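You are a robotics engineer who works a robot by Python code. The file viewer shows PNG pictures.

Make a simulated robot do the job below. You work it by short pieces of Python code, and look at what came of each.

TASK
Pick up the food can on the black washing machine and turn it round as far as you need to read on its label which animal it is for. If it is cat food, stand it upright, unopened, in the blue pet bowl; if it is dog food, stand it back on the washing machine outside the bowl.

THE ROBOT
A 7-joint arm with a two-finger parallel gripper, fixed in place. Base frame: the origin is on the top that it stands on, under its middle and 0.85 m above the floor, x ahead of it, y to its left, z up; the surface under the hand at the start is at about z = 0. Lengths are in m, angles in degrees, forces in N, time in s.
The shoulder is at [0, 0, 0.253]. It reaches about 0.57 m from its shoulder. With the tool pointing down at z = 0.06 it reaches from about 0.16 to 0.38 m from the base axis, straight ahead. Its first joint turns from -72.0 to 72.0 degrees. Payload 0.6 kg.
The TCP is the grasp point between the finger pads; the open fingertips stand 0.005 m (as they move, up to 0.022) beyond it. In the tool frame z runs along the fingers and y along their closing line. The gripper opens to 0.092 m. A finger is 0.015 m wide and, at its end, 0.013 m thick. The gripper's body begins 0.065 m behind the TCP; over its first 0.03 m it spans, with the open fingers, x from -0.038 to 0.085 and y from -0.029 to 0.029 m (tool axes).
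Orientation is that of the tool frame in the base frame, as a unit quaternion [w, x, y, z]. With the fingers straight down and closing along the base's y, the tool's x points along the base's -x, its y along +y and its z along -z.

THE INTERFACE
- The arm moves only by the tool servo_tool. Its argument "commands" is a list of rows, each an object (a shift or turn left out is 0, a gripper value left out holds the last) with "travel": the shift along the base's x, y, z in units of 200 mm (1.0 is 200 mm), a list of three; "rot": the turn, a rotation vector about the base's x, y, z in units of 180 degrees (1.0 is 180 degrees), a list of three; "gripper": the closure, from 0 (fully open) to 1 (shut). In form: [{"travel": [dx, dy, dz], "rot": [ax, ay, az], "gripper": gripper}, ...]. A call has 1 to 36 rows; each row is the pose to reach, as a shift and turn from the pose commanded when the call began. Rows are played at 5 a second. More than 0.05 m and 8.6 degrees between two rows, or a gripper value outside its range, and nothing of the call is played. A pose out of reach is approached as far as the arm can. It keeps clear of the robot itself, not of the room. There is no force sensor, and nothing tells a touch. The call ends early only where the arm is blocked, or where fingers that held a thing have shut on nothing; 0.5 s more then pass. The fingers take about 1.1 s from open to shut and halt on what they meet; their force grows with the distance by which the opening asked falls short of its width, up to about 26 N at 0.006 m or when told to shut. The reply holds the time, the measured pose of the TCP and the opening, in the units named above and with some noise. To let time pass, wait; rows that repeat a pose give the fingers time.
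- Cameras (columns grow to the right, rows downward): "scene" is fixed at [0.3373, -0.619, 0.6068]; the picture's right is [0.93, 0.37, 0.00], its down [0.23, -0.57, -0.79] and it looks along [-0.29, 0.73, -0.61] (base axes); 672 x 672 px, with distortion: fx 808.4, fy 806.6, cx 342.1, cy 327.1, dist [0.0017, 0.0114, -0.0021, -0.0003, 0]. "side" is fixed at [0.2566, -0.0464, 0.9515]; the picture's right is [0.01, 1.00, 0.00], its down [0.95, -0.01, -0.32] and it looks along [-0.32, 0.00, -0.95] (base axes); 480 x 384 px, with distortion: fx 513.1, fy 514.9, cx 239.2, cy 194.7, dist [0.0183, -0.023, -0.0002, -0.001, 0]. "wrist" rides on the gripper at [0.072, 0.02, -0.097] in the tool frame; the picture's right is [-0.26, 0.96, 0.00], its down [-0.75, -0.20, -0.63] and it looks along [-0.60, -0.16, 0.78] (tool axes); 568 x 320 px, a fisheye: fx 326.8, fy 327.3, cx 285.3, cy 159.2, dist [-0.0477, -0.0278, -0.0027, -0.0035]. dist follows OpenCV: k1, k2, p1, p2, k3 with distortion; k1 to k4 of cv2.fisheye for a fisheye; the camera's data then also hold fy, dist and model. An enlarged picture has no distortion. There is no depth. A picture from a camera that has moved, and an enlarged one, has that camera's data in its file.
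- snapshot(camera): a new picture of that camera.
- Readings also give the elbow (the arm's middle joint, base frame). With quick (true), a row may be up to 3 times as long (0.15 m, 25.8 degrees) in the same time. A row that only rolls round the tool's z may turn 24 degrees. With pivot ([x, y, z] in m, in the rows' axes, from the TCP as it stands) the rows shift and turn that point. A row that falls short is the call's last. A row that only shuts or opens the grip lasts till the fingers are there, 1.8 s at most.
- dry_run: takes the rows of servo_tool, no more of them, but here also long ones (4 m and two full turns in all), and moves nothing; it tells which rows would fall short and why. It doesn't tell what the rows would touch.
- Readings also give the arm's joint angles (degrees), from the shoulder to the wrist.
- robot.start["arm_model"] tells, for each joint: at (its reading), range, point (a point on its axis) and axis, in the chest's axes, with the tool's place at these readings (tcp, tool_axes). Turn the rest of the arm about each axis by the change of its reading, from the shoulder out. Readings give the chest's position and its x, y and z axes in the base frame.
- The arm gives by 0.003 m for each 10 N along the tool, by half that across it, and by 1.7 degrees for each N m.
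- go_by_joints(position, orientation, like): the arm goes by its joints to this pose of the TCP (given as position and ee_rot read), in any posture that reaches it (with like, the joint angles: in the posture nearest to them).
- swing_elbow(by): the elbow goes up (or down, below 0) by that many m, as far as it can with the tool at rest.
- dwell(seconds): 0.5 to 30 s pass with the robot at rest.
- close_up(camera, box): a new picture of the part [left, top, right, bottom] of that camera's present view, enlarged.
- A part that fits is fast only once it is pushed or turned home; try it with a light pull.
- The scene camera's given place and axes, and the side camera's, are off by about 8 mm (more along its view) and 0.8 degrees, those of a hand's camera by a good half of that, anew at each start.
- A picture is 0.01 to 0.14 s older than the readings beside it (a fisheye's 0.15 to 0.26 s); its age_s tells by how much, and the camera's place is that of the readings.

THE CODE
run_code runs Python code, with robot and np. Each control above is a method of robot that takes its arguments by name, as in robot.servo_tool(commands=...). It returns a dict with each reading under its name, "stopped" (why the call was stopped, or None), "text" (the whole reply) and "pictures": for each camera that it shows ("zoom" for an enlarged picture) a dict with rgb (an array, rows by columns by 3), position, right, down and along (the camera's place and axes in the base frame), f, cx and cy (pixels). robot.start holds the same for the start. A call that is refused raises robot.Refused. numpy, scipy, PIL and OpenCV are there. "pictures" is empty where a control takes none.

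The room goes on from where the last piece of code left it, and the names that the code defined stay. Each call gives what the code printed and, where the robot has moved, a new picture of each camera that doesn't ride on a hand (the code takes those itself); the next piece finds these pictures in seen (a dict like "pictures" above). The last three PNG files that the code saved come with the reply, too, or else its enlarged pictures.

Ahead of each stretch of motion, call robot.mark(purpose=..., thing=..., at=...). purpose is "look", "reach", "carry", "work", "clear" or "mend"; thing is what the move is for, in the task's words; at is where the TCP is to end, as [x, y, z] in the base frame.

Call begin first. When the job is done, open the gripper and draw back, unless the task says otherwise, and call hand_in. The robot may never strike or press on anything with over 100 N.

Request:
begin()

```text
The code runs in /workdir/runs/start0.
time: 0.0
position: [0.2175, -0.0632, 0.3069]
ee_rot: [0.0, 0.001, 1.0, 0.0]
finger_gap: 0.0918
joint angles: [15.8, 6.3, -0.2, 74.6, 0.1, 99.1, -16.1]
elbow: [0.041, -0.0113, 0.4397]
chest position: [0.0007, -0.0001, 0.2538]
chest axes: [[1.0, -0.0002, 0.0], [0.0002, 1.0, 0.0], [0.0, 0.0, 1.0]]
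at 0 s; pictures: scene, side
```

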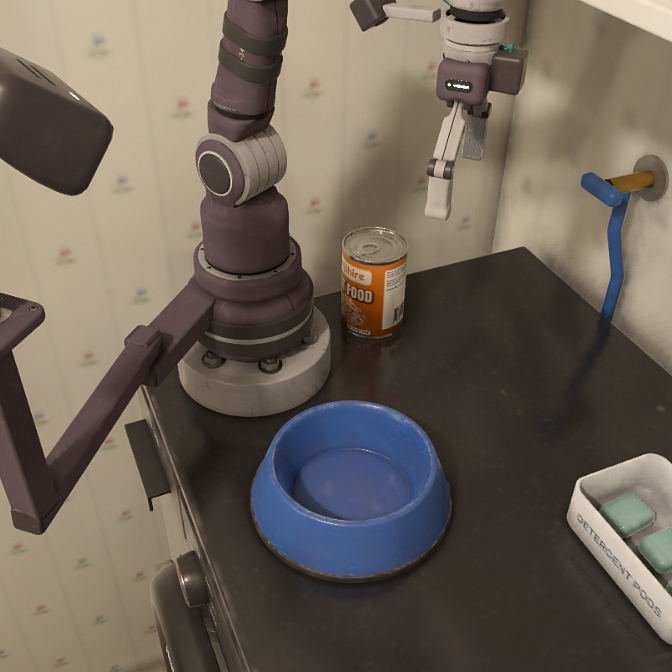

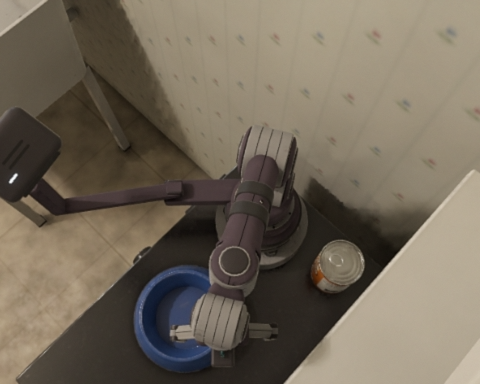

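```python
print(robot.start.keys())
print(robot.start['text'])
print(robot.start['arm_model'])
for k,v in robot.start['pictures'].items():
    print(k,{a:b for a,b in v.items() if a!='rgb'})
from PIL import Image
z1=robot.close_up(camera='scene',box=[310,215,440,345])
print(z1['text'])
Image.fromarray(z1['pictures']['zoom']['rgb']).save('z1.png')
z2=robot.close_up(camera='side',box=[290,225,390,305])
Image.fromarray(z2['pictures']['zoom']['rgb']).save('z2.png')
w=robot.snapshot(camera='wrist')
print({a:b for a,b in w['pictures']['wrist'].items() if a!='rgb'})
Image.fromarray(w['pictures']['wrist']['rgb']).save('w.png')
```

```text
dict_keys(['stopped', 'text', 'time', 'position', 'ee_rot', 'finger_gap', 'joint angles', 'elbow', 'chest position', 'chest axes', 'pictures', 'arm_model'])
time: 0.0
position: [0.2175, -0.0632, 0.3069]
ee_rot: [0.0, 0.001, 1.0, 0.0]
finger_gap: 0.0918
joint angles: [15.8, 6.3, -0.2, 74.6, 0.1, 99.1, -16.1]
elbow: [0.041, -0.0113, 0.4397]
chest position: [0.0007, -0.0001, 0.2538]
chest axes: [[1.0, -0.0002, 0.0], [0.0002, 1.0, 0.0], [0.0, 0.0, 1.0]]
{'at': [15.81, 6.35, -0.16, 74.59, 0.11, 99.06, -16.07], 'range': [[-69.0, 69.0], [-84.0, 118.0], [-147.0, 147.0], [2.0, 147.0], [-84.0, 84.0], [-115.0, 115.0], [-172.0, 172.0]], 'point': [[0.0, 0.0, -0.103], [0.0, 0.0, 0.0], [0.0061, -0.0017, 0.0567], [0.0418, -0.0119, 0.1864], [0.1741, -0.0497, 0.2312], [0.2188, -0.0626, 0.2386], [0.2188, -0.0626, 0.1806]], 'axis': [[0.0, 0.0, -1.0], [0.2725, 0.9622, 0.0], [0.1064, -0.0301, 0.9939], [0.2752, 0.9614, -0.0003], [0.1513, -0.0436, -0.9875], [0.277, 0.9609, 0.0], [0.0001, 0.0, -1.0]], 'slides': [False, False, False, False, False, False, False], 'tcp': [0.2188, -0.0626, 0.0546], 'tool_axes': [[-1.0, 0.0002, -0.0001], [0.0002, 1.0, 0.0], [0.0001, 0.0, -1.0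]]}
scene {'position': array([ 0.3373, -0.619 ,  0.6068]), 'right': array([0.9293, 0.3693, 0.    ]), 'down': array([ 0.226 , -0.5687, -0.7909]), 'along': array([-0.2921,  0.735 , -0.612 ]), 'f': 808.4, 'cx': 342.1, 'cy': 327.1, 'fy': 806.6, 'dist': array([ 0.0017,  0.0114, -0.0021, -0.0003,  0.    ]), 'model': 'radial', 'age_s': 0.03}
wrist {'position': array([ 0.148 , -0.0429,  0.4045]), 'right': array([0.2617, 0.9652, 0.0017]), 'down': array([ 0.7543, -0.2056,  0.6235]), 'along': array([ 0.6021, -0.1619, -0.7818]), 'f': 326.8, 'cx': 285.3, 'cy': 159.2, 'fy': 327.3, 'dist': array([-0.0477, -0.0278, -0.0027, -0.0035]), 'model': 'fisheye', 'age_s': 0.168}
side {'position': array([ 0.2566, -0.0464,  0.9515]), 'right': array([0.0124, 0.9999, 0.    ]), 'down': array([ 0.948 , -0.0118, -0.3181]), 'along': array([-0.3181,  0.004 , -0.9481]), 'f': 513.1, 'cx': 239.2, 'cy': 194.7, 'fy': 514.9, 'dist': array([ 0.0183, -0.023 , -0.0002, -0.001 ,  0.    ]), 'model': 'radial', 'age_s': 0.04}
5.16 times; it has an f, cx and cy of its own
{'position': array([ 0.148 , -0.0429,  0.4045]), 'right': array([0.2617, 0.9652, 0.0017]), 'down': array([ 0.7543, -0.2056,  0.6235]), 'along': array([ 0.6021, -0.1619, -0.7818]), 'f': 326.8, 'cx': 285.3, 'cy': 159.2, 'fy': 327.3, 'dist': array([-0.0477, -0.0278, -0.0027, -0.0035]), 'model': 'fisheye', 'age_s': 0.168}
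at 0 s; pictures: z1.png, z2.png, w.png
```

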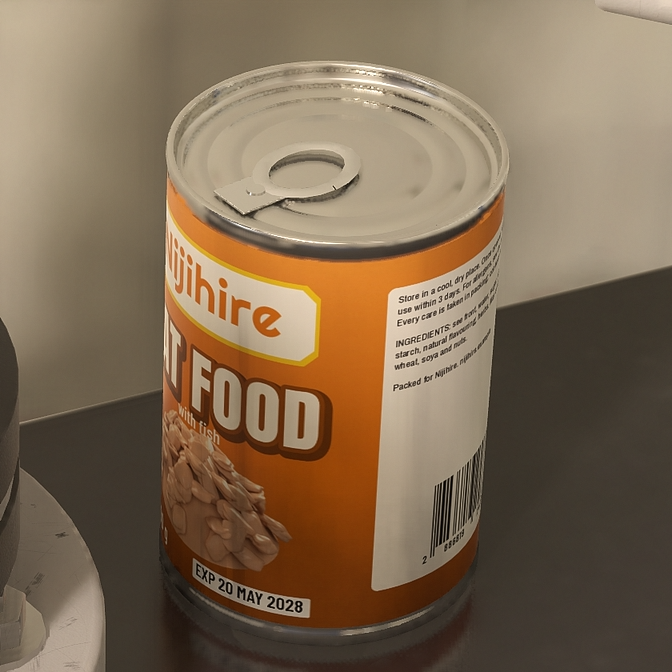

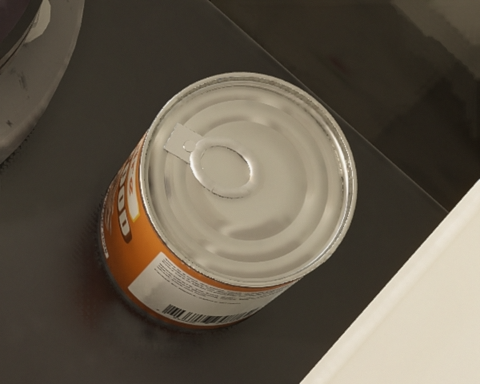

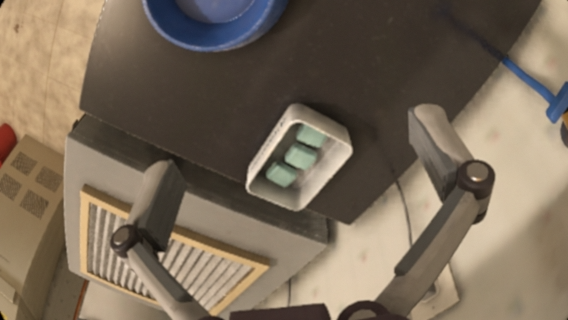

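```python
import cv2
from scipy.spatial.transform import Rotation as Rot
from scipy.optimize import least_squares
def ray(c,u,v):
    K=np.array([[c['f'],0,c['cx']],[0,c.get('fy',c['f']),c['cy']],[0,0,1]])
    p=np.array([[[u,v]]],float)
    m=c.get('model')
    if m=='fisheye': x,y=cv2.fisheye.undistortPoints(p,K,np.array(c['dist'],float))[0,0]
    elif c.get('dist') is not None: x,y=cv2.undistortPoints(p,K,np.array(c['dist'],float))[0,0]
    else: x,y=(u-c['cx'])/c['f'],(v-c['cy'])/c.get('fy',c['f'])
    d=x*np.array(c['right'])+y*np.array(c['down'])+np.array(c['along'])
    return np.array(c['position']),d/np.linalg.norm(d)
def onz(c,u,v,z):
    o,d=ray(c,u,v); return o+d*(z-o[2])/d[2]
def proj(c,P):
    P=np.atleast_2d(P)-np.array(c['position'])
    Q=np.stack([P@np.array(c['right']),P@np.array(c['down']),P@np.array(c['along'])],1)
    K=np.array([[c['f'],0,c['cx']],[0,c.get('fy',c['f']),c['cy']],[0,0,1]])
    if c.get('model')=='fisheye':
        return cv2.fisheye.projectPoints(Q[:,None,:],np.zeros(3),np.zeros(3),K,np.array(c['dist'],float))[0][:,0]
    d=np.array(c['dist'],float) if c.get('dist') is not None else np.zeros(5)
    return cv2.projectPoints(Q,np.zeros(3),np.zeros(3),K,d)[0][:,0]
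def tri(*rs):
    A=np.zeros((3,3));b=np.zeros(3)
    for o,d in rs:
        M=np.eye(3)-np.outer(d,d);A+=M;b+=M@o
    p=np.linalg.solve(A,b)
    return p,[np.linalg.norm(np.cross(p-o,d)) for o,d in rs]
S=robot.start['pictures']['scene'];D=robot.start['pictures']['side']
Z1=z1['pictures']['zoom'];Z2=z2['pictures']['zoom']
print({a:b for a,b in Z1.items() if a!='rgb'})
print('can top',tri(ray(Z1,338,156),ray(Z2,248,180)))
for z in (0.10,0.105,0.11,0.115):
    a=onz(Z1,167,148,z);b=onz(Z1,510,166,z);print(z,(a+b)/2,np.linalg.norm(a-b))
    a=onz(Z2,140,180,z);b=onz(Z2,357,180,z);print(z,(a+b)/2,np.linalg.norm(a-b))
print(onz(Z1,315,644,0),onz(Z1,160,562,0),onz(Z1,477,580,0))
z3=robot.close_up(camera='scene',box=[235,375,465,605])
Z3=z3['pictures']['zoom'];Image.fromarray(Z3['rgb']).save('z3.png')
z4=robot.close_up(camera='side',box=[115,255,275,383])
Z4=z4['pictures']['zoom'];Image.fromarray(Z4['rgb']).save('z4.png')
```

```text
{'position': array([ 0.3373, -0.619 ,  0.6068]), 'right': array([0.9293, 0.3693, 0.    ]), 'down': array([ 0.226 , -0.5687, -0.7909]), 'along': array([-0.2921,  0.735 , -0.612 ]), 'f': 4171.4, 'cx': 166.1, 'cy': 578.9, 'age_s': 0.03}
can top (array([0.08994295, 0.12218271, 0.11901662]), [np.float64(0.00624562573206556), np.float64(0.006245625732065521)])
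0.1 [0.07373174 0.15047284 0.1       ] 0.07845956017661693
0.1 [0.09244708 0.12755973 0.1       ] 0.07568064527737041
0.105 [0.07633206 0.14288136 0.105     ] 0.07768549190336699
0.105 [0.09341099 0.12653824 0.105     ] 0.07523624923933538
0.11 [0.07893238 0.13528987 0.11      ] 0.076911423630117
0.11 [0.09437489 0.12551675 0.11      ] 0.07479185320130032
0.115 [0.0815327  0.12769839 0.115     ] 0.07613735535686698
0.115 [0.0953388  0.12449526 0.115     ] 0.07434745716326525
[0.08907515 0.09953374 0.        ] [0.04389045 0.11534873 0.        ] [0.1164897  0.13663925 0.        ]
at 0 s; pictures: z3.png, z4.png
```

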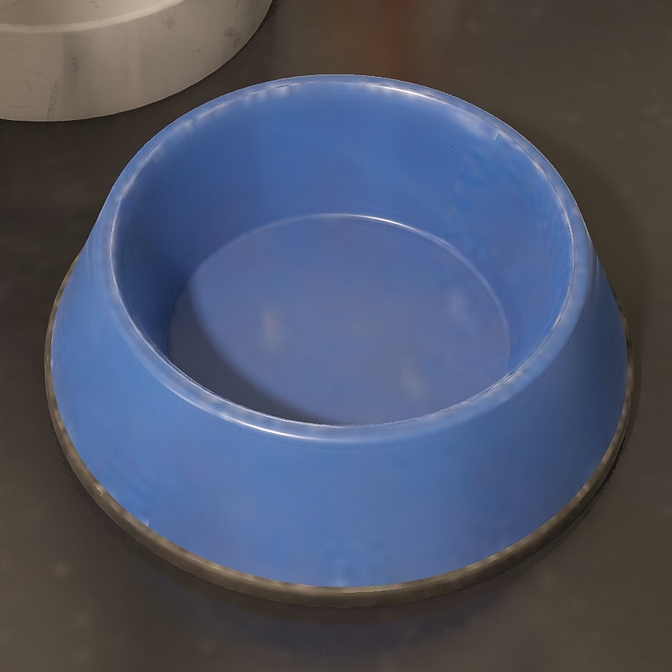

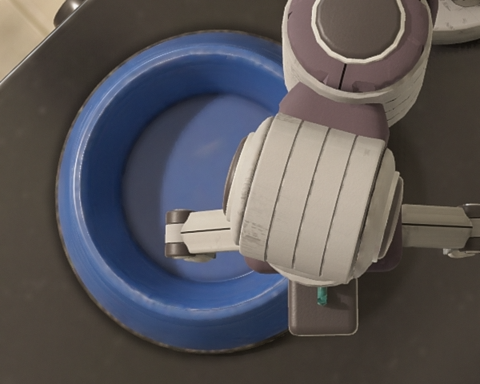

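```python
def zoom(cam,box,name):
    Z=robot.close_up(camera=cam,box=box)['pictures']['zoom'];Image.fromarray(Z['rgb']).save(name);return Z
Z5=zoom('scene',[165,240,345,420],'z5.png')
Z6=zoom('scene',[385,90,525,230],'z6.png')
Z7=zoom('side',[200,175,320,271],'z7.png')
```

```text
at 0 s; pictures: z5.png, z6.png, z7.png
```

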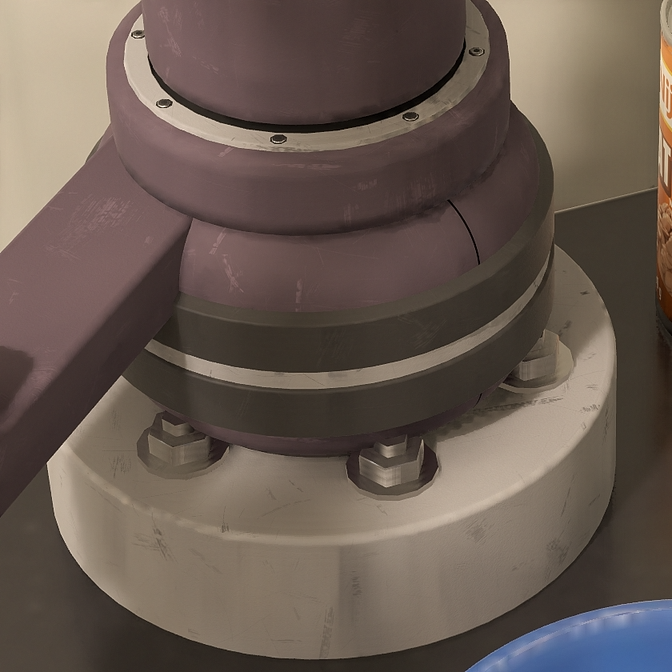

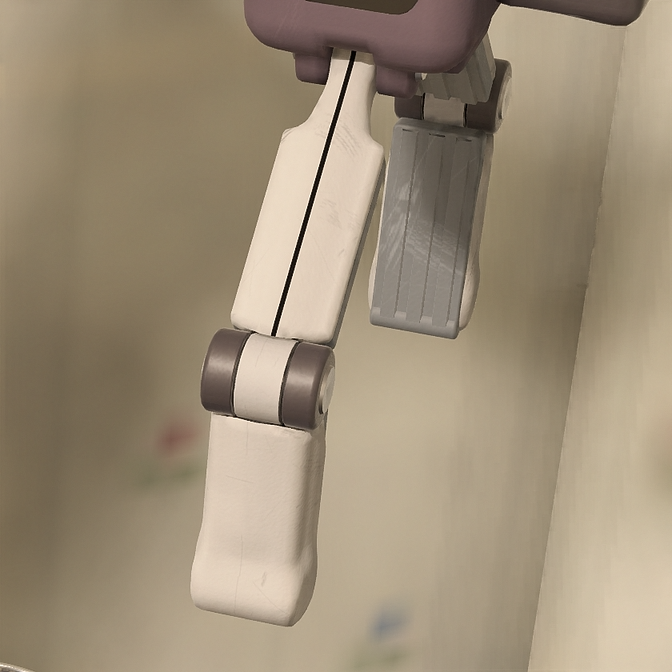

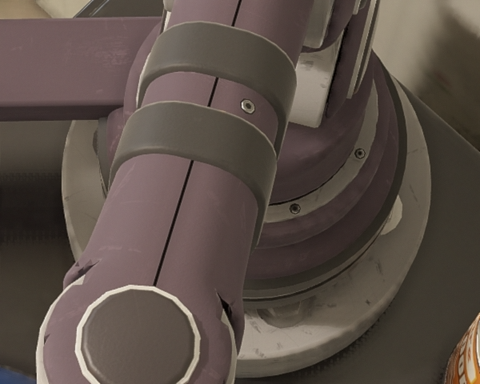

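```python
Z8=zoom('side',[165,285,285,381],'z8.png')
Z9=zoom('scene',[472,0,672,200],'z9.png')
Image.fromarray(D['rgb']).resize((1200,960),Image.LANCZOS).save('d.png')
```

```text
at 0 s; pictures: z8.png, z9.png, d.png
```

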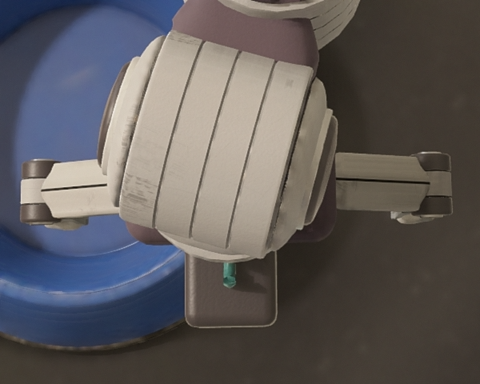

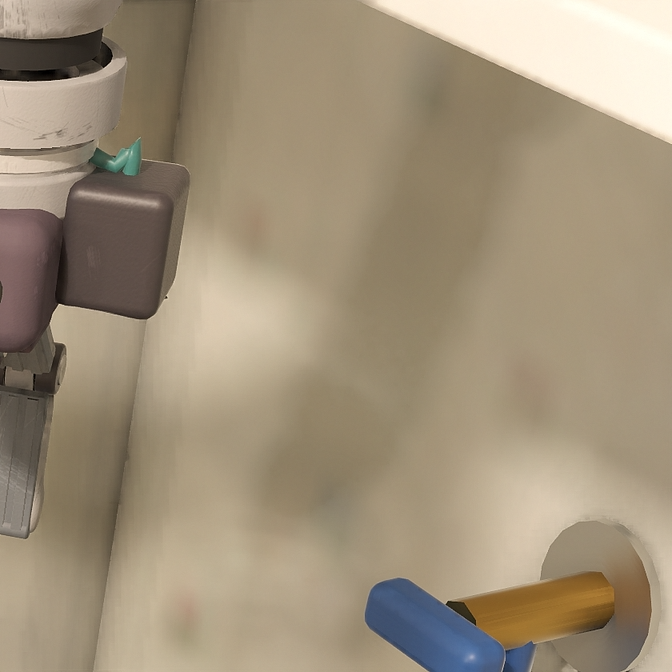

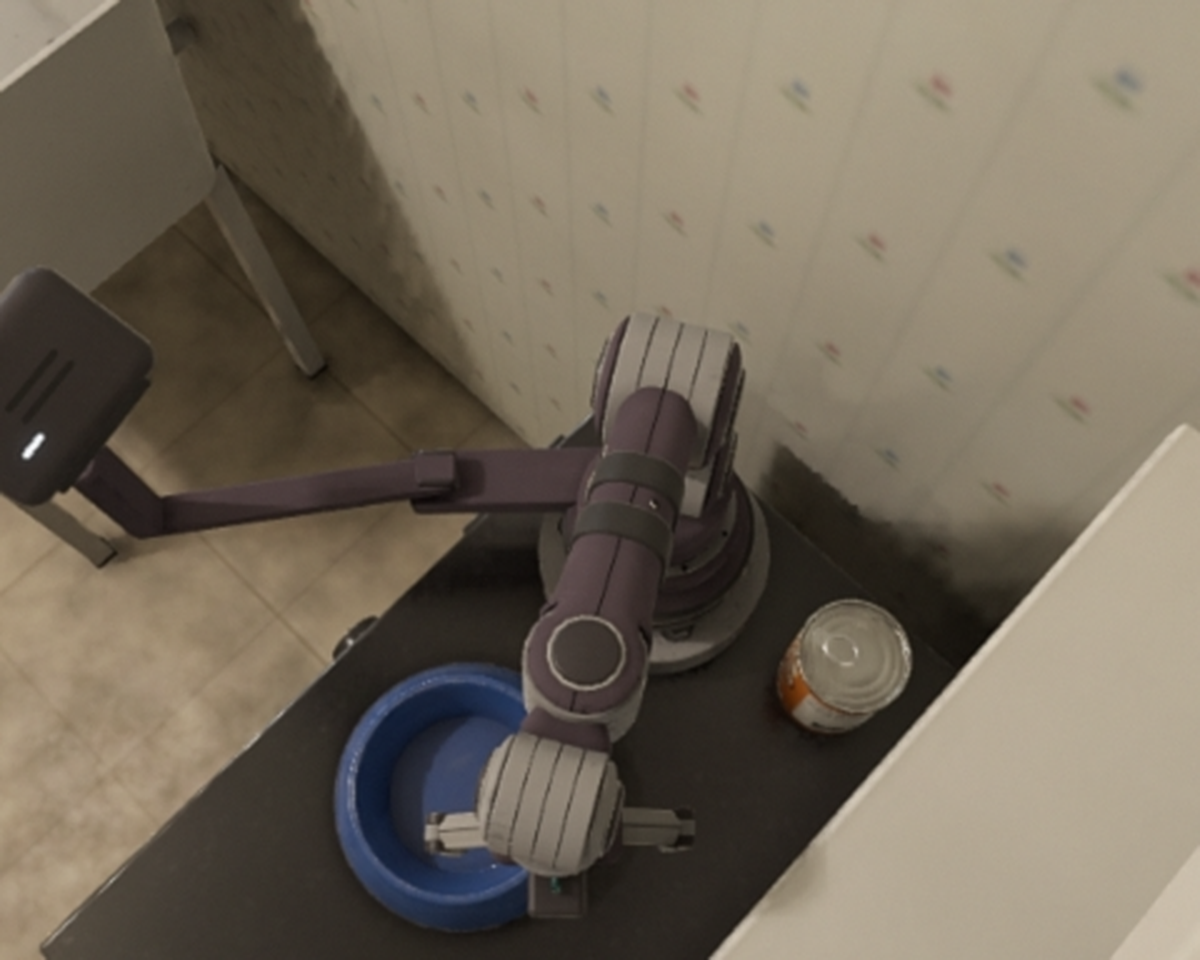

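```python
def corr(c,p):
    R=Rot.from_rotvec(p[3:6]).as_matrix();c=dict(c)
    c['position']=np.array(c['position'])+p[:3]
    for k in('right','down','along'):c[k]=R@np.array(c[k])
    return c
def circ_res(c,pts,cx,cy,z,r):
    return [ (np.linalg.norm(onz(c,u,v,z)[:2]-[cx,cy])-r)/0.0007 for u,v in pts]
def pt_res(c,uv,P,s=0.0007):
    o,d=ray(c,*uv);return list(np.cross(np.array(P)-o,d)/s)
names='Rb hb rs zs a0 ky kz cx cy cr ch bx by bR br bh fr fh'.split()
x0=np.r_[np.zeros(12),[0.085,0.04,0.05,0.15,np.radians(-67),0.06,0.35,0.088,0.127,0.0375,0.11,0.185,-0.135,0.098,0.075,0.06,0.06,0.008]]
tcp0=np.array([0.218,-0.063,0.3073])
def res(x):
    s=x[:6];d=x[6:12];q=dict(zip(names,x[12:]));r=[]
    for p in(s,d): r+=list(p[:3]/0.006)+list(p[3:]/np.radians(0.5))
    r+=circ_res(corr(Z5,s),[(60,535),(100,590),(150,622),(200,643),(260,656),(320,660),(400,651),(470,629),(540,592),(590,540)],0,0,0,q['Rb'])
    r+=circ_res(corr(Z7,d),[(250,377),(300,371),(340,350)],0,0,0,q['Rb'])
    r+=circ_res(corr(Z7,d),[(431,190),(62,190),(415,110),(70,125)],0,0,q['hb'],q['Rb'])
    r+=circ_res(corr(Z5,s),[(617,350),(600,295),(560,249)],0,0,q['hb'],q['Rb'])
    sc=lambda k:[q['rs']*np.cos(q['a0']+k*np.pi/4),q['rs']*np.sin(q['a0']+k*np.pi/4),q['zs']]
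    for k,uv in zip((-2,-1,0,1,2),[(138,34),(164,103),(279,138),(411,116),(477,51)]): r+=pt_res(corr(Z5,s),uv,sc(k))
    for k,uv in zip((2,3),[(295,208),(360,154)]): r+=pt_res(corr(Z7,d),uv,sc(k))
    r+=pt_res(corr(Z6,s),(413,332),tcp0+[0,0.046,-0.005],0.0012)
    for sg,a,b in((-1,(268,378),(37,190)),(1,(452,95),(434,187))):
        P=[tcp0[0],tcp0[1]+sg*q['ky'],q['kz']]
        r+=pt_res(corr(Z6,s),a,P,0.001)+pt_res(corr(Z8,d),b,P,0.001)
    r+=circ_res(corr(Z1,s),[(167,148),(510,166),(335,61),(340,250),(220,84),(450,88)],q['cx'],q['cy'],q['ch'],q['cr'])
    r+=circ_res(corr(Z1,s),[(315,644),(200,612),(430,620)],q['cx'],q['cy'],0,q['cr'])
    r+=circ_res(corr(Z2,d),[(140,180),(357,180),(248,72),(248,288)],q['cx'],q['cy'],q['ch'],q['cr'])
    r+=circ_res(corr(Z2,d),[(195,334),(98,235),(125,303)],q['cx'],q['cy'],0,q['cr'])
    r+=circ_res(corr(Z3,s),[(45,370),(635,370),(340,607),(150,550),(520,555)],q['bx'],q['by'],0.002,q['bR'])
    r+=circ_res(corr(Z4,d),[(55,195),(215,30),(210,353),(100,305),(105,77)],q['bx'],q['by'],0.002,q['bR'])
    r+=circ_res(corr(Z3,s),[(112,250),(574,250),(340,82),(340,427)],q['bx'],q['by'],q['bh'],q['br'])
    r+=circ_res(corr(Z4,d),[(84,185),(210,56),(200,309)],q['bx'],q['by'],q['bh'],q['br'])
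    r+=circ_res(corr(Z3,s),[(340,214),(170,335),(511,335),(230,244),(450,246)],q['bx'],q['by'],q['fh'],q['fr'])
    r+=circ_res(corr(Z4,d),[(122,190),(215,95),(210,283)],q['bx'],q['by'],q['fh'],q['fr'])
    return np.array(r)
sol=least_squares(res,x0,x_scale=0.01)
cov=np.linalg.inv(sol.jac.T@sol.jac);sd=np.sqrt(np.diag(cov))
np.set_printoptions(precision=4,suppress=True,linewidth=150)
print(sol.x[:12],np.sqrt(np.mean(sol.fun**2)),np.abs(sol.fun).max())
for n,v,s_ in zip(names,sol.x[12:],sd[12:]):print(n,round(v,4),round(s_,4))
cs=sol.x[:6];cd=sol.x[6:12]
Sc=corr(S,cs);Dc=corr(D,cd)
print('machine edge',onz(Dc,310,203,0),onz(Dc,380,265,0),onz(Sc,524,247,0),onz(Sc,672,372,0))
print('wall foot',onz(Dc,210,176,-.85),onz(Dc,110,86,-.85))
for z in(.35,.4,.45,.5,.55,.6): print('shelf',z,onz(Dc,474,170,z),onz(Dc,285,383,z),onz(Sc,580,0,z),onz(Sc,671,42,z))
```

```text
[-0.0031  0.0068 -0.0105  0.0006 -0.0178 -0.0058  0.0011 -0.0013 -0.001   0.0026  0.0012 -0.0034] 0.6609466733614684 2.0454256482172477
Rb 0.0849 0.0004
hb 0.0428 0.0012
rs 0.0462 0.0003
zs 0.1504 0.0007
a0 -1.2671 0.0082
ky 0.0566 0.0007
kz 0.3414 0.0013
cx 0.0945 0.0007
cy 0.1272 0.0007
cr 0.0379 0.0003
ch 0.1078 0.0006
bx 0.1691 0.0007
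by -0.1382 0.0009
bR 0.0952 0.0004
br 0.071 0.0003
bh 0.0533 0.0008
fr 0.0551 0.0004
fh 0.0073 0.0009
machine edge [-0.0435  0.0973  0.    ] [0.0795 0.2208 0.    ] [0.2329 0.3639 0.    ] [0.4404 0.1664 0.    ]
wall foot [-0.4242 -0.1416 -0.85  ] [-0.8106 -0.5392 -0.85  ]
shelf 0.35 [0.0272 0.2522 0.35  ] [0.2735 0.004  0.35  ] [0.2511 0.2885 0.35  ] [0.3474 0.1911 0.35  ]
shelf 0.4 [0.0464 0.2273 0.4   ] [ 0.2722 -0.0003  0.4   ] [0.268  0.1057 0.4   ] [0.3447 0.028  0.4   ]
shelf 0.45 [0.0656 0.2023 0.45  ] [ 0.2709 -0.0046  0.45  ] [ 0.2848 -0.0771  0.45  ] [ 0.342 -0.135  0.45 ]
shelf 0.5 [0.0848 0.1773 0.5   ] [ 0.2696 -0.0089  0.5   ] [ 0.3017 -0.26    0.5   ] [ 0.3393 -0.2981  0.5   ]
shelf 0.55 [0.104  0.1524 0.55  ] [ 0.2683 -0.0132  0.55  ] [ 0.3186 -0.4428  0.55  ] [ 0.3367 -0.4611  0.55  ]
shelf 0.6 [0.1232 0.1274 0.6   ] [ 0.2669 -0.0175  0.6   ] [ 0.3354 -0.6256  0.6   ] [ 0.334  -0.6242  0.6   ]
at 0 s; pictures: none, as the robot has not moved
```

```python
can=np.array([0.0945,0.1272]);bowl=np.array([0.1691,-0.1382])
def bez(C,n,ease=True):
    from math import comb
    C=np.array(C,float);k=len(C)-1;t=np.linspace(0,1,600)
    B=sum(comb(k,i)*(t**i*(1-t)**(k-i))[:,None]*C[i] for i in range(k+1))
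    L=np.r_[0,np.cumsum(np.linalg.norm(np.diff(B[:,:3],axis=0),axis=1))]
    u=np.arange(1,n+1)/n
    if ease:u=0.25*u+0.75*(3*u**2-2*u**3)
    return np.stack([np.interp(u*L[-1],L,B[:,j]) for j in range(C.shape[1])],1)
def rows(P,p0,yaw=None,g=None):
    R=[]
    for i,p in enumerate(P):
        r={'travel':[float(a) for a in (p[:3]-p0)/0.2]}
        if yaw is not None:r['rot']=[0,0,float(yaw[i])/180]
        if g is not None:r['gripper']=g
        R.append(r)
    return R
def shelf_d(p):
    a=(0.27-p[0]-p[1])/np.sqrt(2);b=max(0.425-p[2],p[2]-0.455,0)
    return np.hypot(max(a,0),b)
def armpts(p):
    r=np.hypot(*p[:2]);e=p[:2]/r;w=np.array([r,p[2]+0.184-0.253]);d=np.linalg.norm(w)
    a=np.arctan2(w[1],w[0])+np.arccos(d/2/0.1913)
    E=np.r_[e*0.1913*np.cos(a),0.253+0.1913*np.sin(a)];W=np.r_[p[:2],p[2]+0.184]
    return [E+(W-E)*t for t in np.linspace(0,1,9)]+[W+(p-W)*t for t in (0.25,0.5)]
p0=np.array([0.218,-0.063,0.3073])
P1=bez([p0,[0.215,-0.045,0.19],[0.19,0.03,0.165],[0.125,0.11,0.165],[*can,0.137]],16)
for p in P1:print(p,round(np.hypot(*p[:2]),3),round(min(shelf_d(a) for a in armpts(p)),3))
print(robot.dry_run(commands=rows(np.r_[P1,[[*can,0.11],[*can,0.088]]],p0,g=0))['text'])
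```

```text
[ 0.2178 -0.0618  0.3   ] 0.226 0.081
[ 0.2172 -0.0593  0.2881] 0.225 0.079
[ 0.2161 -0.0549  0.2725] 0.223 0.077
[ 0.214  -0.048   0.2543] 0.219 0.074
[ 0.2102 -0.0375  0.2349] 0.214 0.069
[ 0.2044 -0.0231  0.2161] 0.206 0.068
[ 0.196  -0.0052  0.1997] 0.196 0.07
[0.1854 0.015  0.1865] 0.186 0.073
[0.173  0.0361 0.1764] 0.177 0.078
[0.1595 0.0566 0.1688] 0.169 0.082
[0.1457 0.0757 0.1626] 0.164 0.085
[0.132  0.0926 0.1572] 0.161 0.088
[0.1193 0.1065 0.152 ] 0.16 0.091
[0.1082 0.1171 0.1466] 0.159 0.095
[0.0996 0.1239 0.1412] 0.159 0.099
[0.0945 0.1272 0.137 ] 0.158 0.102
every row is in reach
at 0 s; pictures: scene, side
```

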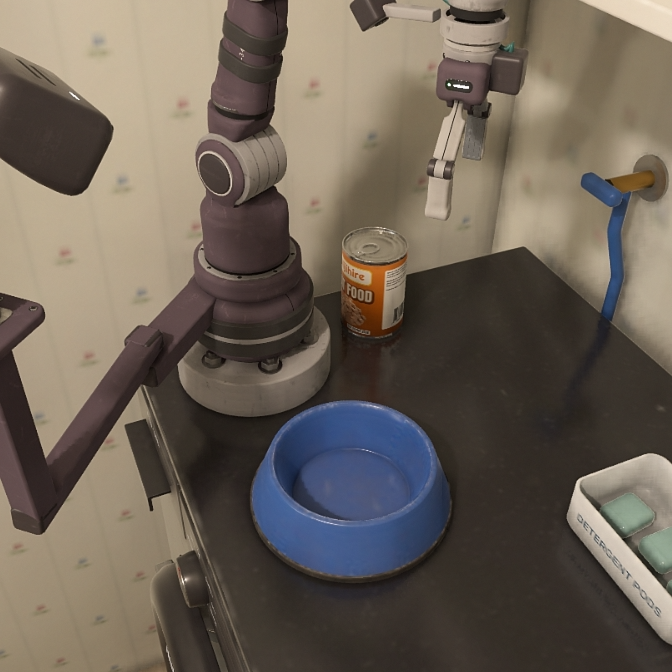

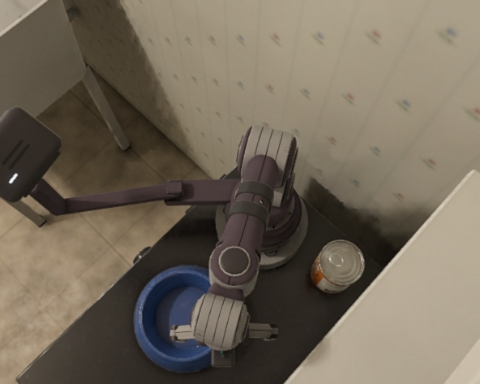

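```python
P1=bez([p0,[0.205,-0.05,0.19],[0.185,0.03,0.16],[0.12,0.115,0.168],[*can,0.137]],15)
print(min(min(shelf_d(a) for a in armpts(p)) for p in P1))
robot.mark(purpose='reach',thing='food can',at=[*map(float,can),0.089])
r=robot.servo_tool(commands=rows(P1,p0,g=0))
print(r['text'])
w=robot.snapshot(camera='wrist');W=w['pictures']['wrist']
def circle(c,z,rad,n=90):
    t=np.linspace(0,2*np.pi,n);return np.stack([c[0]+rad*np.cos(t),c[1]+rad*np.sin(t),z+0*t],1)
def overlay(C,Ps,name,s=2):
    im=cv2.resize(np.ascontiguousarray(C['rgb']),None,fx=s,fy=s,interpolation=cv2.INTER_CUBIC)
    for P in Ps:
        for u,v in proj(C,P):cv2.circle(im,(int(round((u+.5)*s-.5)),int(round((v+.5)*s-.5))),1,(0,255,0),-1)
    Image.fromarray(im).save(name)
overlay(W,[circle(can,0.1078,0.0379)],'w.png')
Za=zoom('scene',[270,130,490,350],'za.png')
```

```text
0.07313691407578388
time: 3.5
position: [0.0951, 0.1271, 0.1376]
ee_rot: [0.0, 0.001, 1.0, -0.001]
finger_gap: 0.0918
joint angles: [-18.5, -3.7, 33.2, 139.6, -2.7, 43.5, 53.5]
elbow: [0.001, 0.0101, 0.4468]
joints allow a turn about the tool's z of: [110.0, -220.0]
chest position: [0.0007, -0.0001, 0.2538]
chest axes: [[1.0, 0.0, 0.0], [0.0, 1.0, 0.0], [0.0, 0.0, 1.0]]
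at 4 s; pictures: scene, side, w.png, za.png
```

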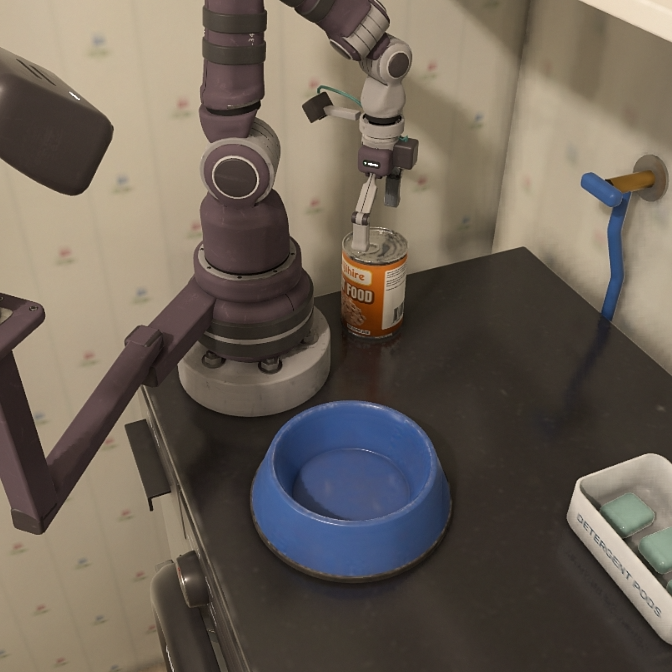

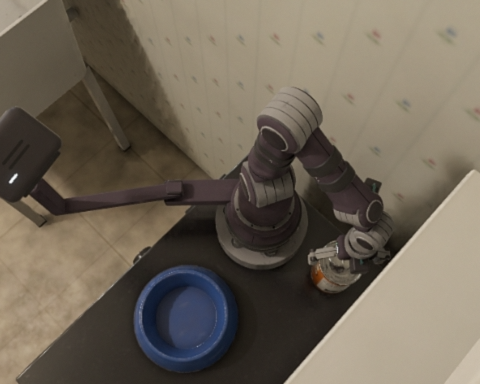

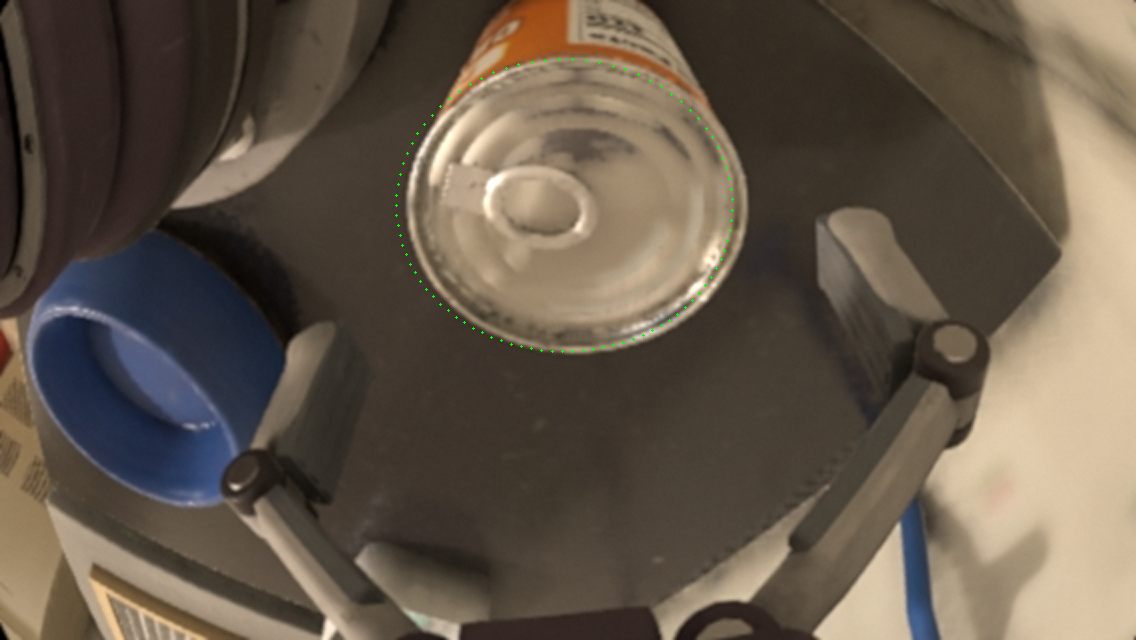

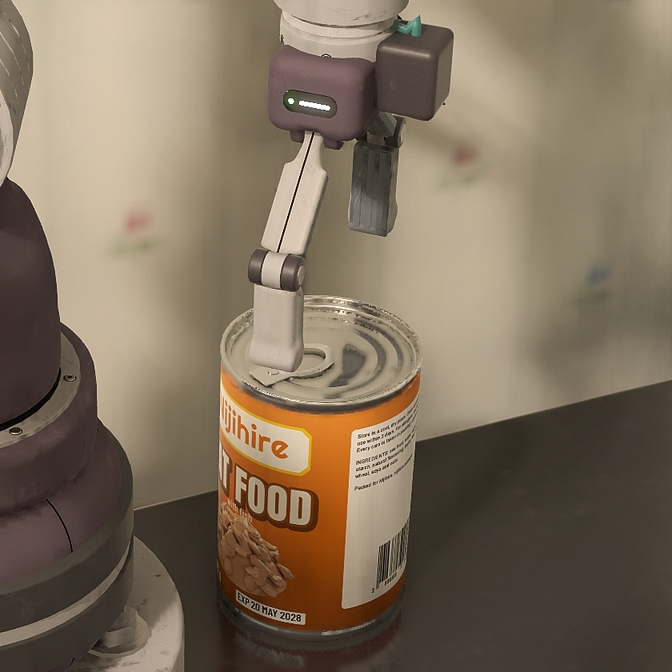

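```python
p=np.array(w.get('position',r['position']));print(p)
f=lambda u,v:((u+.5)/2-.5,(v+.5)/2-.5)
# knuckle caps (z=+0.034 above TCP), tips
for nm,a,b,z in(('knuckle',(243,473),(956,344),0.034),('tip',(335,325),(826,218),-0.005)):
    A=onz(W,*f(*a),p[2]+z);B=onz(W,*f(*b),p[2]+z);print(nm,A-p,B-p,(A+B)/2-p)
pts=np.array([onz(W,*f(*a),0.1078) for a in[(407,205),(748,205),(577,55),(577,353),(460,93),(700,307),(457,310),(697,97)]])
s=least_squares(lambda x:np.linalg.norm(pts[:,:2]-x[:2],axis=1)-x[2],[*can,.038]);print(s.x,s.x[:2]-p[:2])
Zc=corr(Za,cs)
print(proj(Zc,[p+[0,.046,-.005],p+[0,-.0566,.034],[*can,.1078]]))
Zb=zoom('side',[295,220,395,300],'zb.png')
overlay(corr(Zb,cd),[circle(can,0.1078,0.0379),np.array([p+[0,.0566,.034],p+[0,-.0566,.034]])],'zb.png')
```

```text
[0.0951 0.1271 0.1376]
knuckle [-0.0046 -0.057   0.034 ] [-0.0039  0.0612  0.034 ] [-0.0043  0.0021  0.034 ]
tip [-0.0044 -0.0484 -0.005 ] [-0.0038  0.0523 -0.005 ] [-0.0041  0.0019 -0.005 ]
[0.095  0.1303 0.0386] [-0.0001  0.0032]
[[366.7046 233.7306]
 [275.4093 271.9307]
 [321.8577 349.3884]]
at 4 s; pictures: zb.png
```

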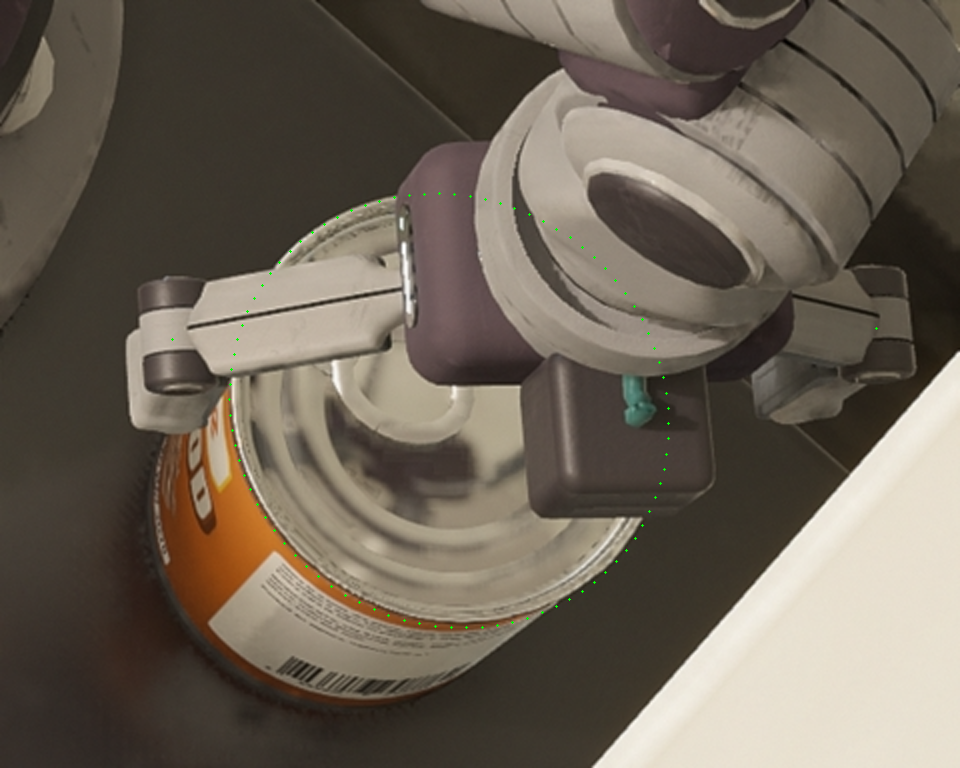

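```python
pc=np.array([*can,0.137])
pg=np.array([can[0]-0.001,can[1]+0.0003,0.088])
P2=bez([pc,pg],4)
R=rows(P2,pc,g=0)+rows([pg],pc,g=1)
robot.mark(purpose='reach',thing='food can',at=[*map(float,pg)])
r=robot.servo_tool(commands=R);print(r['text'])
w=robot.snapshot(camera='wrist');overlay(w['pictures']['wrist'],[],'w.png')
Za=zoom('scene',[270,130,490,350],'za.png')
pr=np.array([0.18,0.035,0.165])
P3=bez([[*pg,0],[pg[0],pg[1],0.15,0],[0.14,0.105,0.168,15],[*pr,52]],13)
print(P3,np.diff(P3[:,3]).max(),min(min(shelf_d(a) for a in armpts(p[:3])) for p in P3))
print(robot.dry_run(commands=rows(P3,pg,yaw=P3[:,3],g=1))['text'])
```

```text
time: 5.8
position: [0.094, 0.1281, 0.0889]
ee_rot: [0.0, 0.001, 1.0, 0.0]
finger_gap: 0.0748
joint angles: [-22.4, 12.7, 35.3, 144.1, 8.1, 25.2, 53.5]
elbow: [0.0476, 0.0342, 0.4348]
joints allow a turn about the tool's z of: [110.0, -220.0]
chest position: [0.0007, -0.0001, 0.2538]
chest axes: [[1.0, 0.0, 0.0], [0.0, 1.0, 0.0], [0.0, 0.0, 1.0]]
[[ 0.0936  0.1274  0.0935  0.0406]
 [ 0.0945  0.127   0.1027  0.3228]
 [ 0.097   0.1256  0.1149  1.2208]
 [ 0.1023  0.1223  0.1284  3.2782]
 [ 0.111   0.1162  0.1412  6.9969]
 [ 0.1223  0.107   0.1513 12.3978]
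 [ 0.1345  0.0956  0.1581 18.9714]
 [ 0.1462  0.0829  0.1621 26.0745]
 [ 0.1567  0.0701  0.1643 33.1405]
 [ 0.1655  0.0581  0.1651 39.6842]
 [ 0.1724  0.0477  0.1653 45.2717]
 [ 0.1773  0.0397  0.1652 49.5023]
 [ 0.18    0.035   0.165  52.    ]] 7.103050717604432 0.0817180994661503
every row is in reach
at 6 s; pictures: scene, side, w.png, za.png
```

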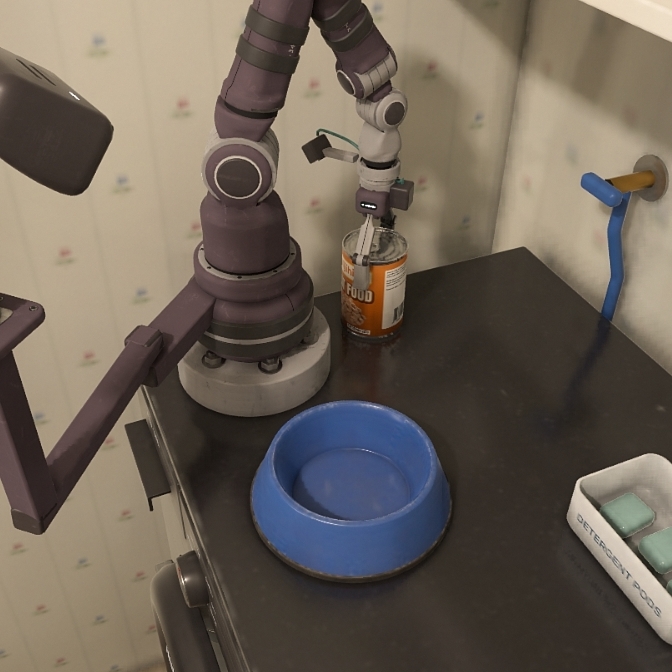

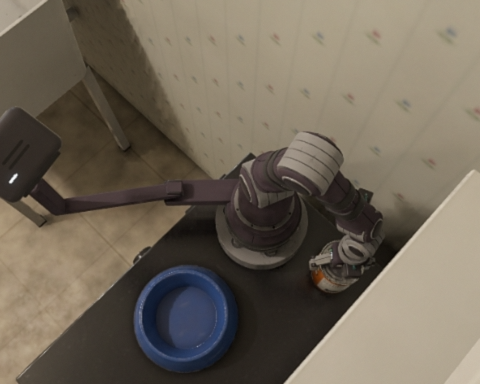

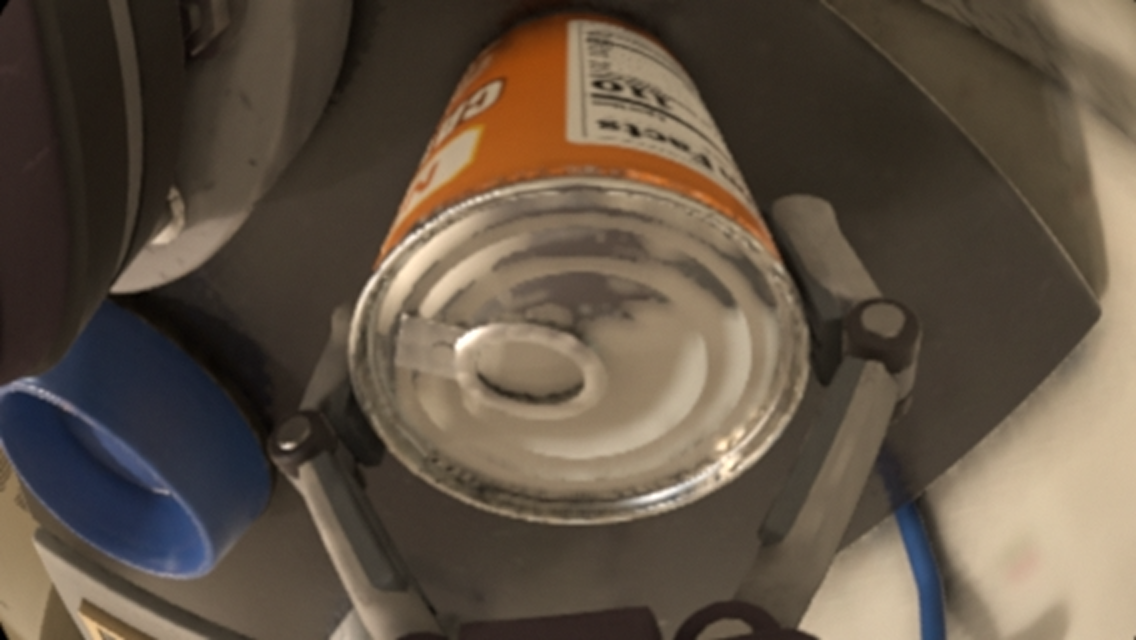

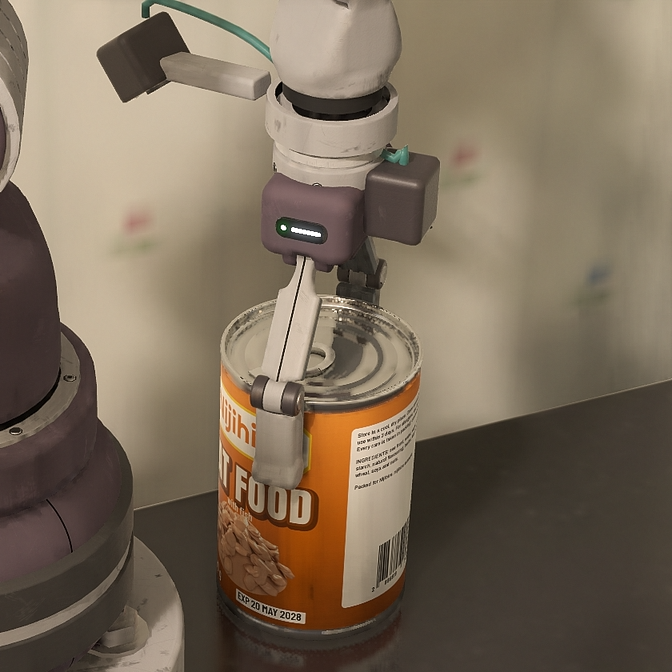

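```python
Wg=w['pictures']['wrist']
robot.mark(purpose='work',thing='food can: lift and turn it round to read its label',at=[*map(float,pr)])
r=robot.servo_tool(commands=rows(P3,pg,yaw=P3[:,3],g=1));print(r['text'])
w=robot.snapshot(camera='wrist');overlay(w['pictures']['wrist'],[],'w.png')
u,v=proj(Sc,pr-[0,0,0.03])[0]
Za=zoom('scene',[int(u-90),int(v-90),int(u+90),int(v+90)],'za.png')
```

```text
time: 8.1
position: [0.1445, 0.0863, 0.1606]
ee_rot: [-0.001, -0.214, 0.977, 0.0]
finger_gap: 0.0232
joint angles: [-6.9, -6.0, 21.8, 133.5, -3.7, 52.0, 6.8]
elbow: [0.0024, 0.005, 0.4432]
joints allow a turn about the tool's z of: [160.0, -180.0]
chest position: [0.0007, -0.0001, 0.2538]
chest axes: [[1.0, 0.0, 0.0], [0.0, 1.0, 0.0], [0.0, 0.0, 1.0]]
stopped in row 8: the held thing left the tool; the commanded pose is now the measured one
at 8 s; pictures: scene, side, w.png, za.png
```

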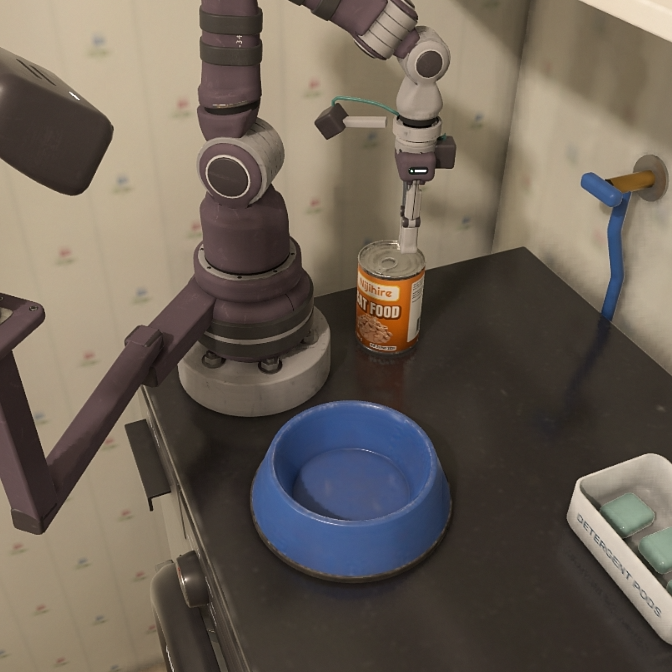

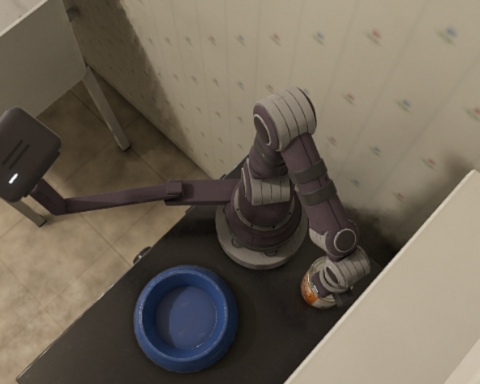

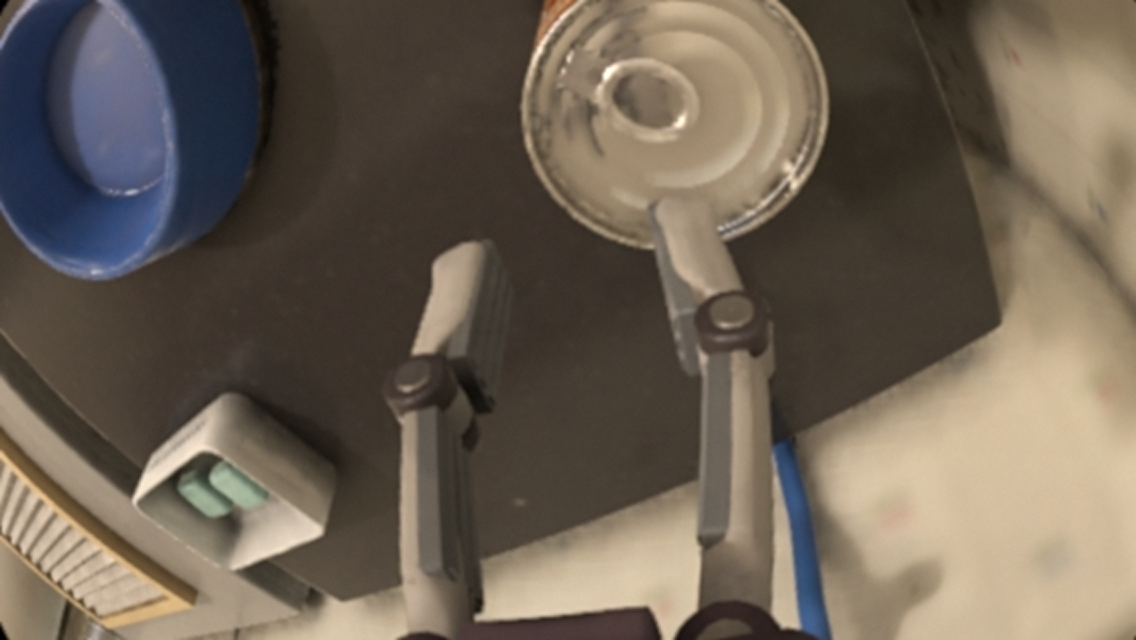

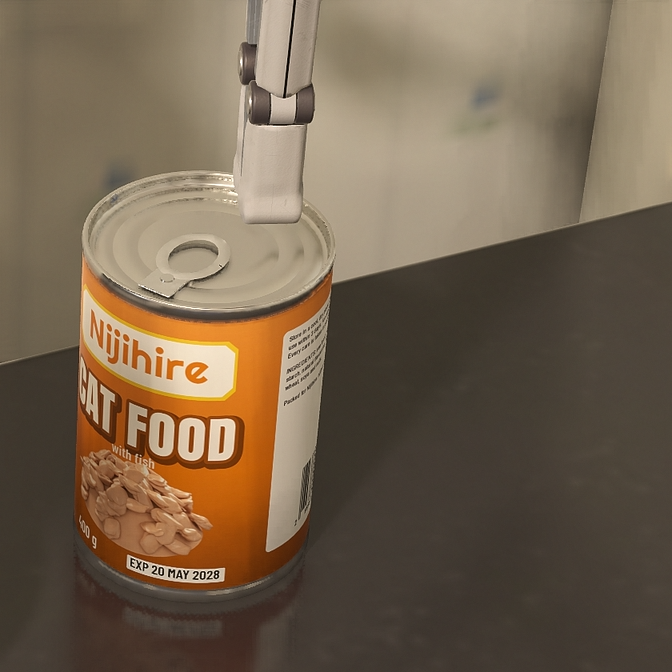

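```python
w=robot.snapshot(camera='wrist');print(w['text']);W=w['pictures']['wrist']
Zc=corr(Za,cs)
def fitc(C,pts,z,r=None):
    P=np.array([onz(C,*a,z) for a in pts])[:,:2]
    if r is None: return least_squares(lambda x:np.linalg.norm(P-x[:2],axis=1)-x[2],[*P.mean(0),.038]).x
    return least_squares(lambda x:np.linalg.norm(P-x[:2],axis=1)-r,P.mean(0)+[0,0.02]).x
print('scene top',fitc(Zc,[(82,232),(336,250),(208,170),(210,312),(115,190),(300,296),(110,282)],0.1078))
print('scene bottom',fitc(Zc,[(190,603),(100,575),(280,584)],0,0.0379))
print('wrist',fitc(W,[f(*a) for a in[(521,105),(829,105),(560,205),(640,248),(790,203),(565,12),(785,8)]],0.1078))
print('grip',fitc(Wg,[f(*a) for a in[(348,345),(810,345),(580,177),(580,524),(420,228),(750,462),(410,462),(740,228)]],0.1078))
pgm=np.array([0.094,0.1281,0.0889])
for z in(0.026,0.028,0.03,0.032):print(z,onz(Wg,*f(293,434),pgm[2]+z)-pgm,onz(Wg,*f(884,320),pgm[2]+z)-pgm)
Zd=zoom('scene',[365,170,455,260],'zd.png')
Zb=zoom('side',[285,235,385,315],'zb.png')
overlay(W,[],'w.png')
```

```text
taken
scene top [0.1208 0.1079 0.038 ]
scene bottom [0.1214 0.1063]
wrist [0.1232 0.1093 0.0392]
grip [0.1015 0.1278 0.0401]
0.026 [-0.0013 -0.052   0.026 ] [-0.0011  0.0506  0.026 ]
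0.028 [-0.0032 -0.05    0.028 ] [-0.003   0.0497  0.028 ]
0.03 [-0.0051 -0.0481  0.03  ] [-0.0049  0.0489  0.03  ]
0.032 [-0.007  -0.0461  0.032 ] [-0.0068  0.048   0.032 ]
at 8 s; pictures: zd.png, zb.png, w.png
```

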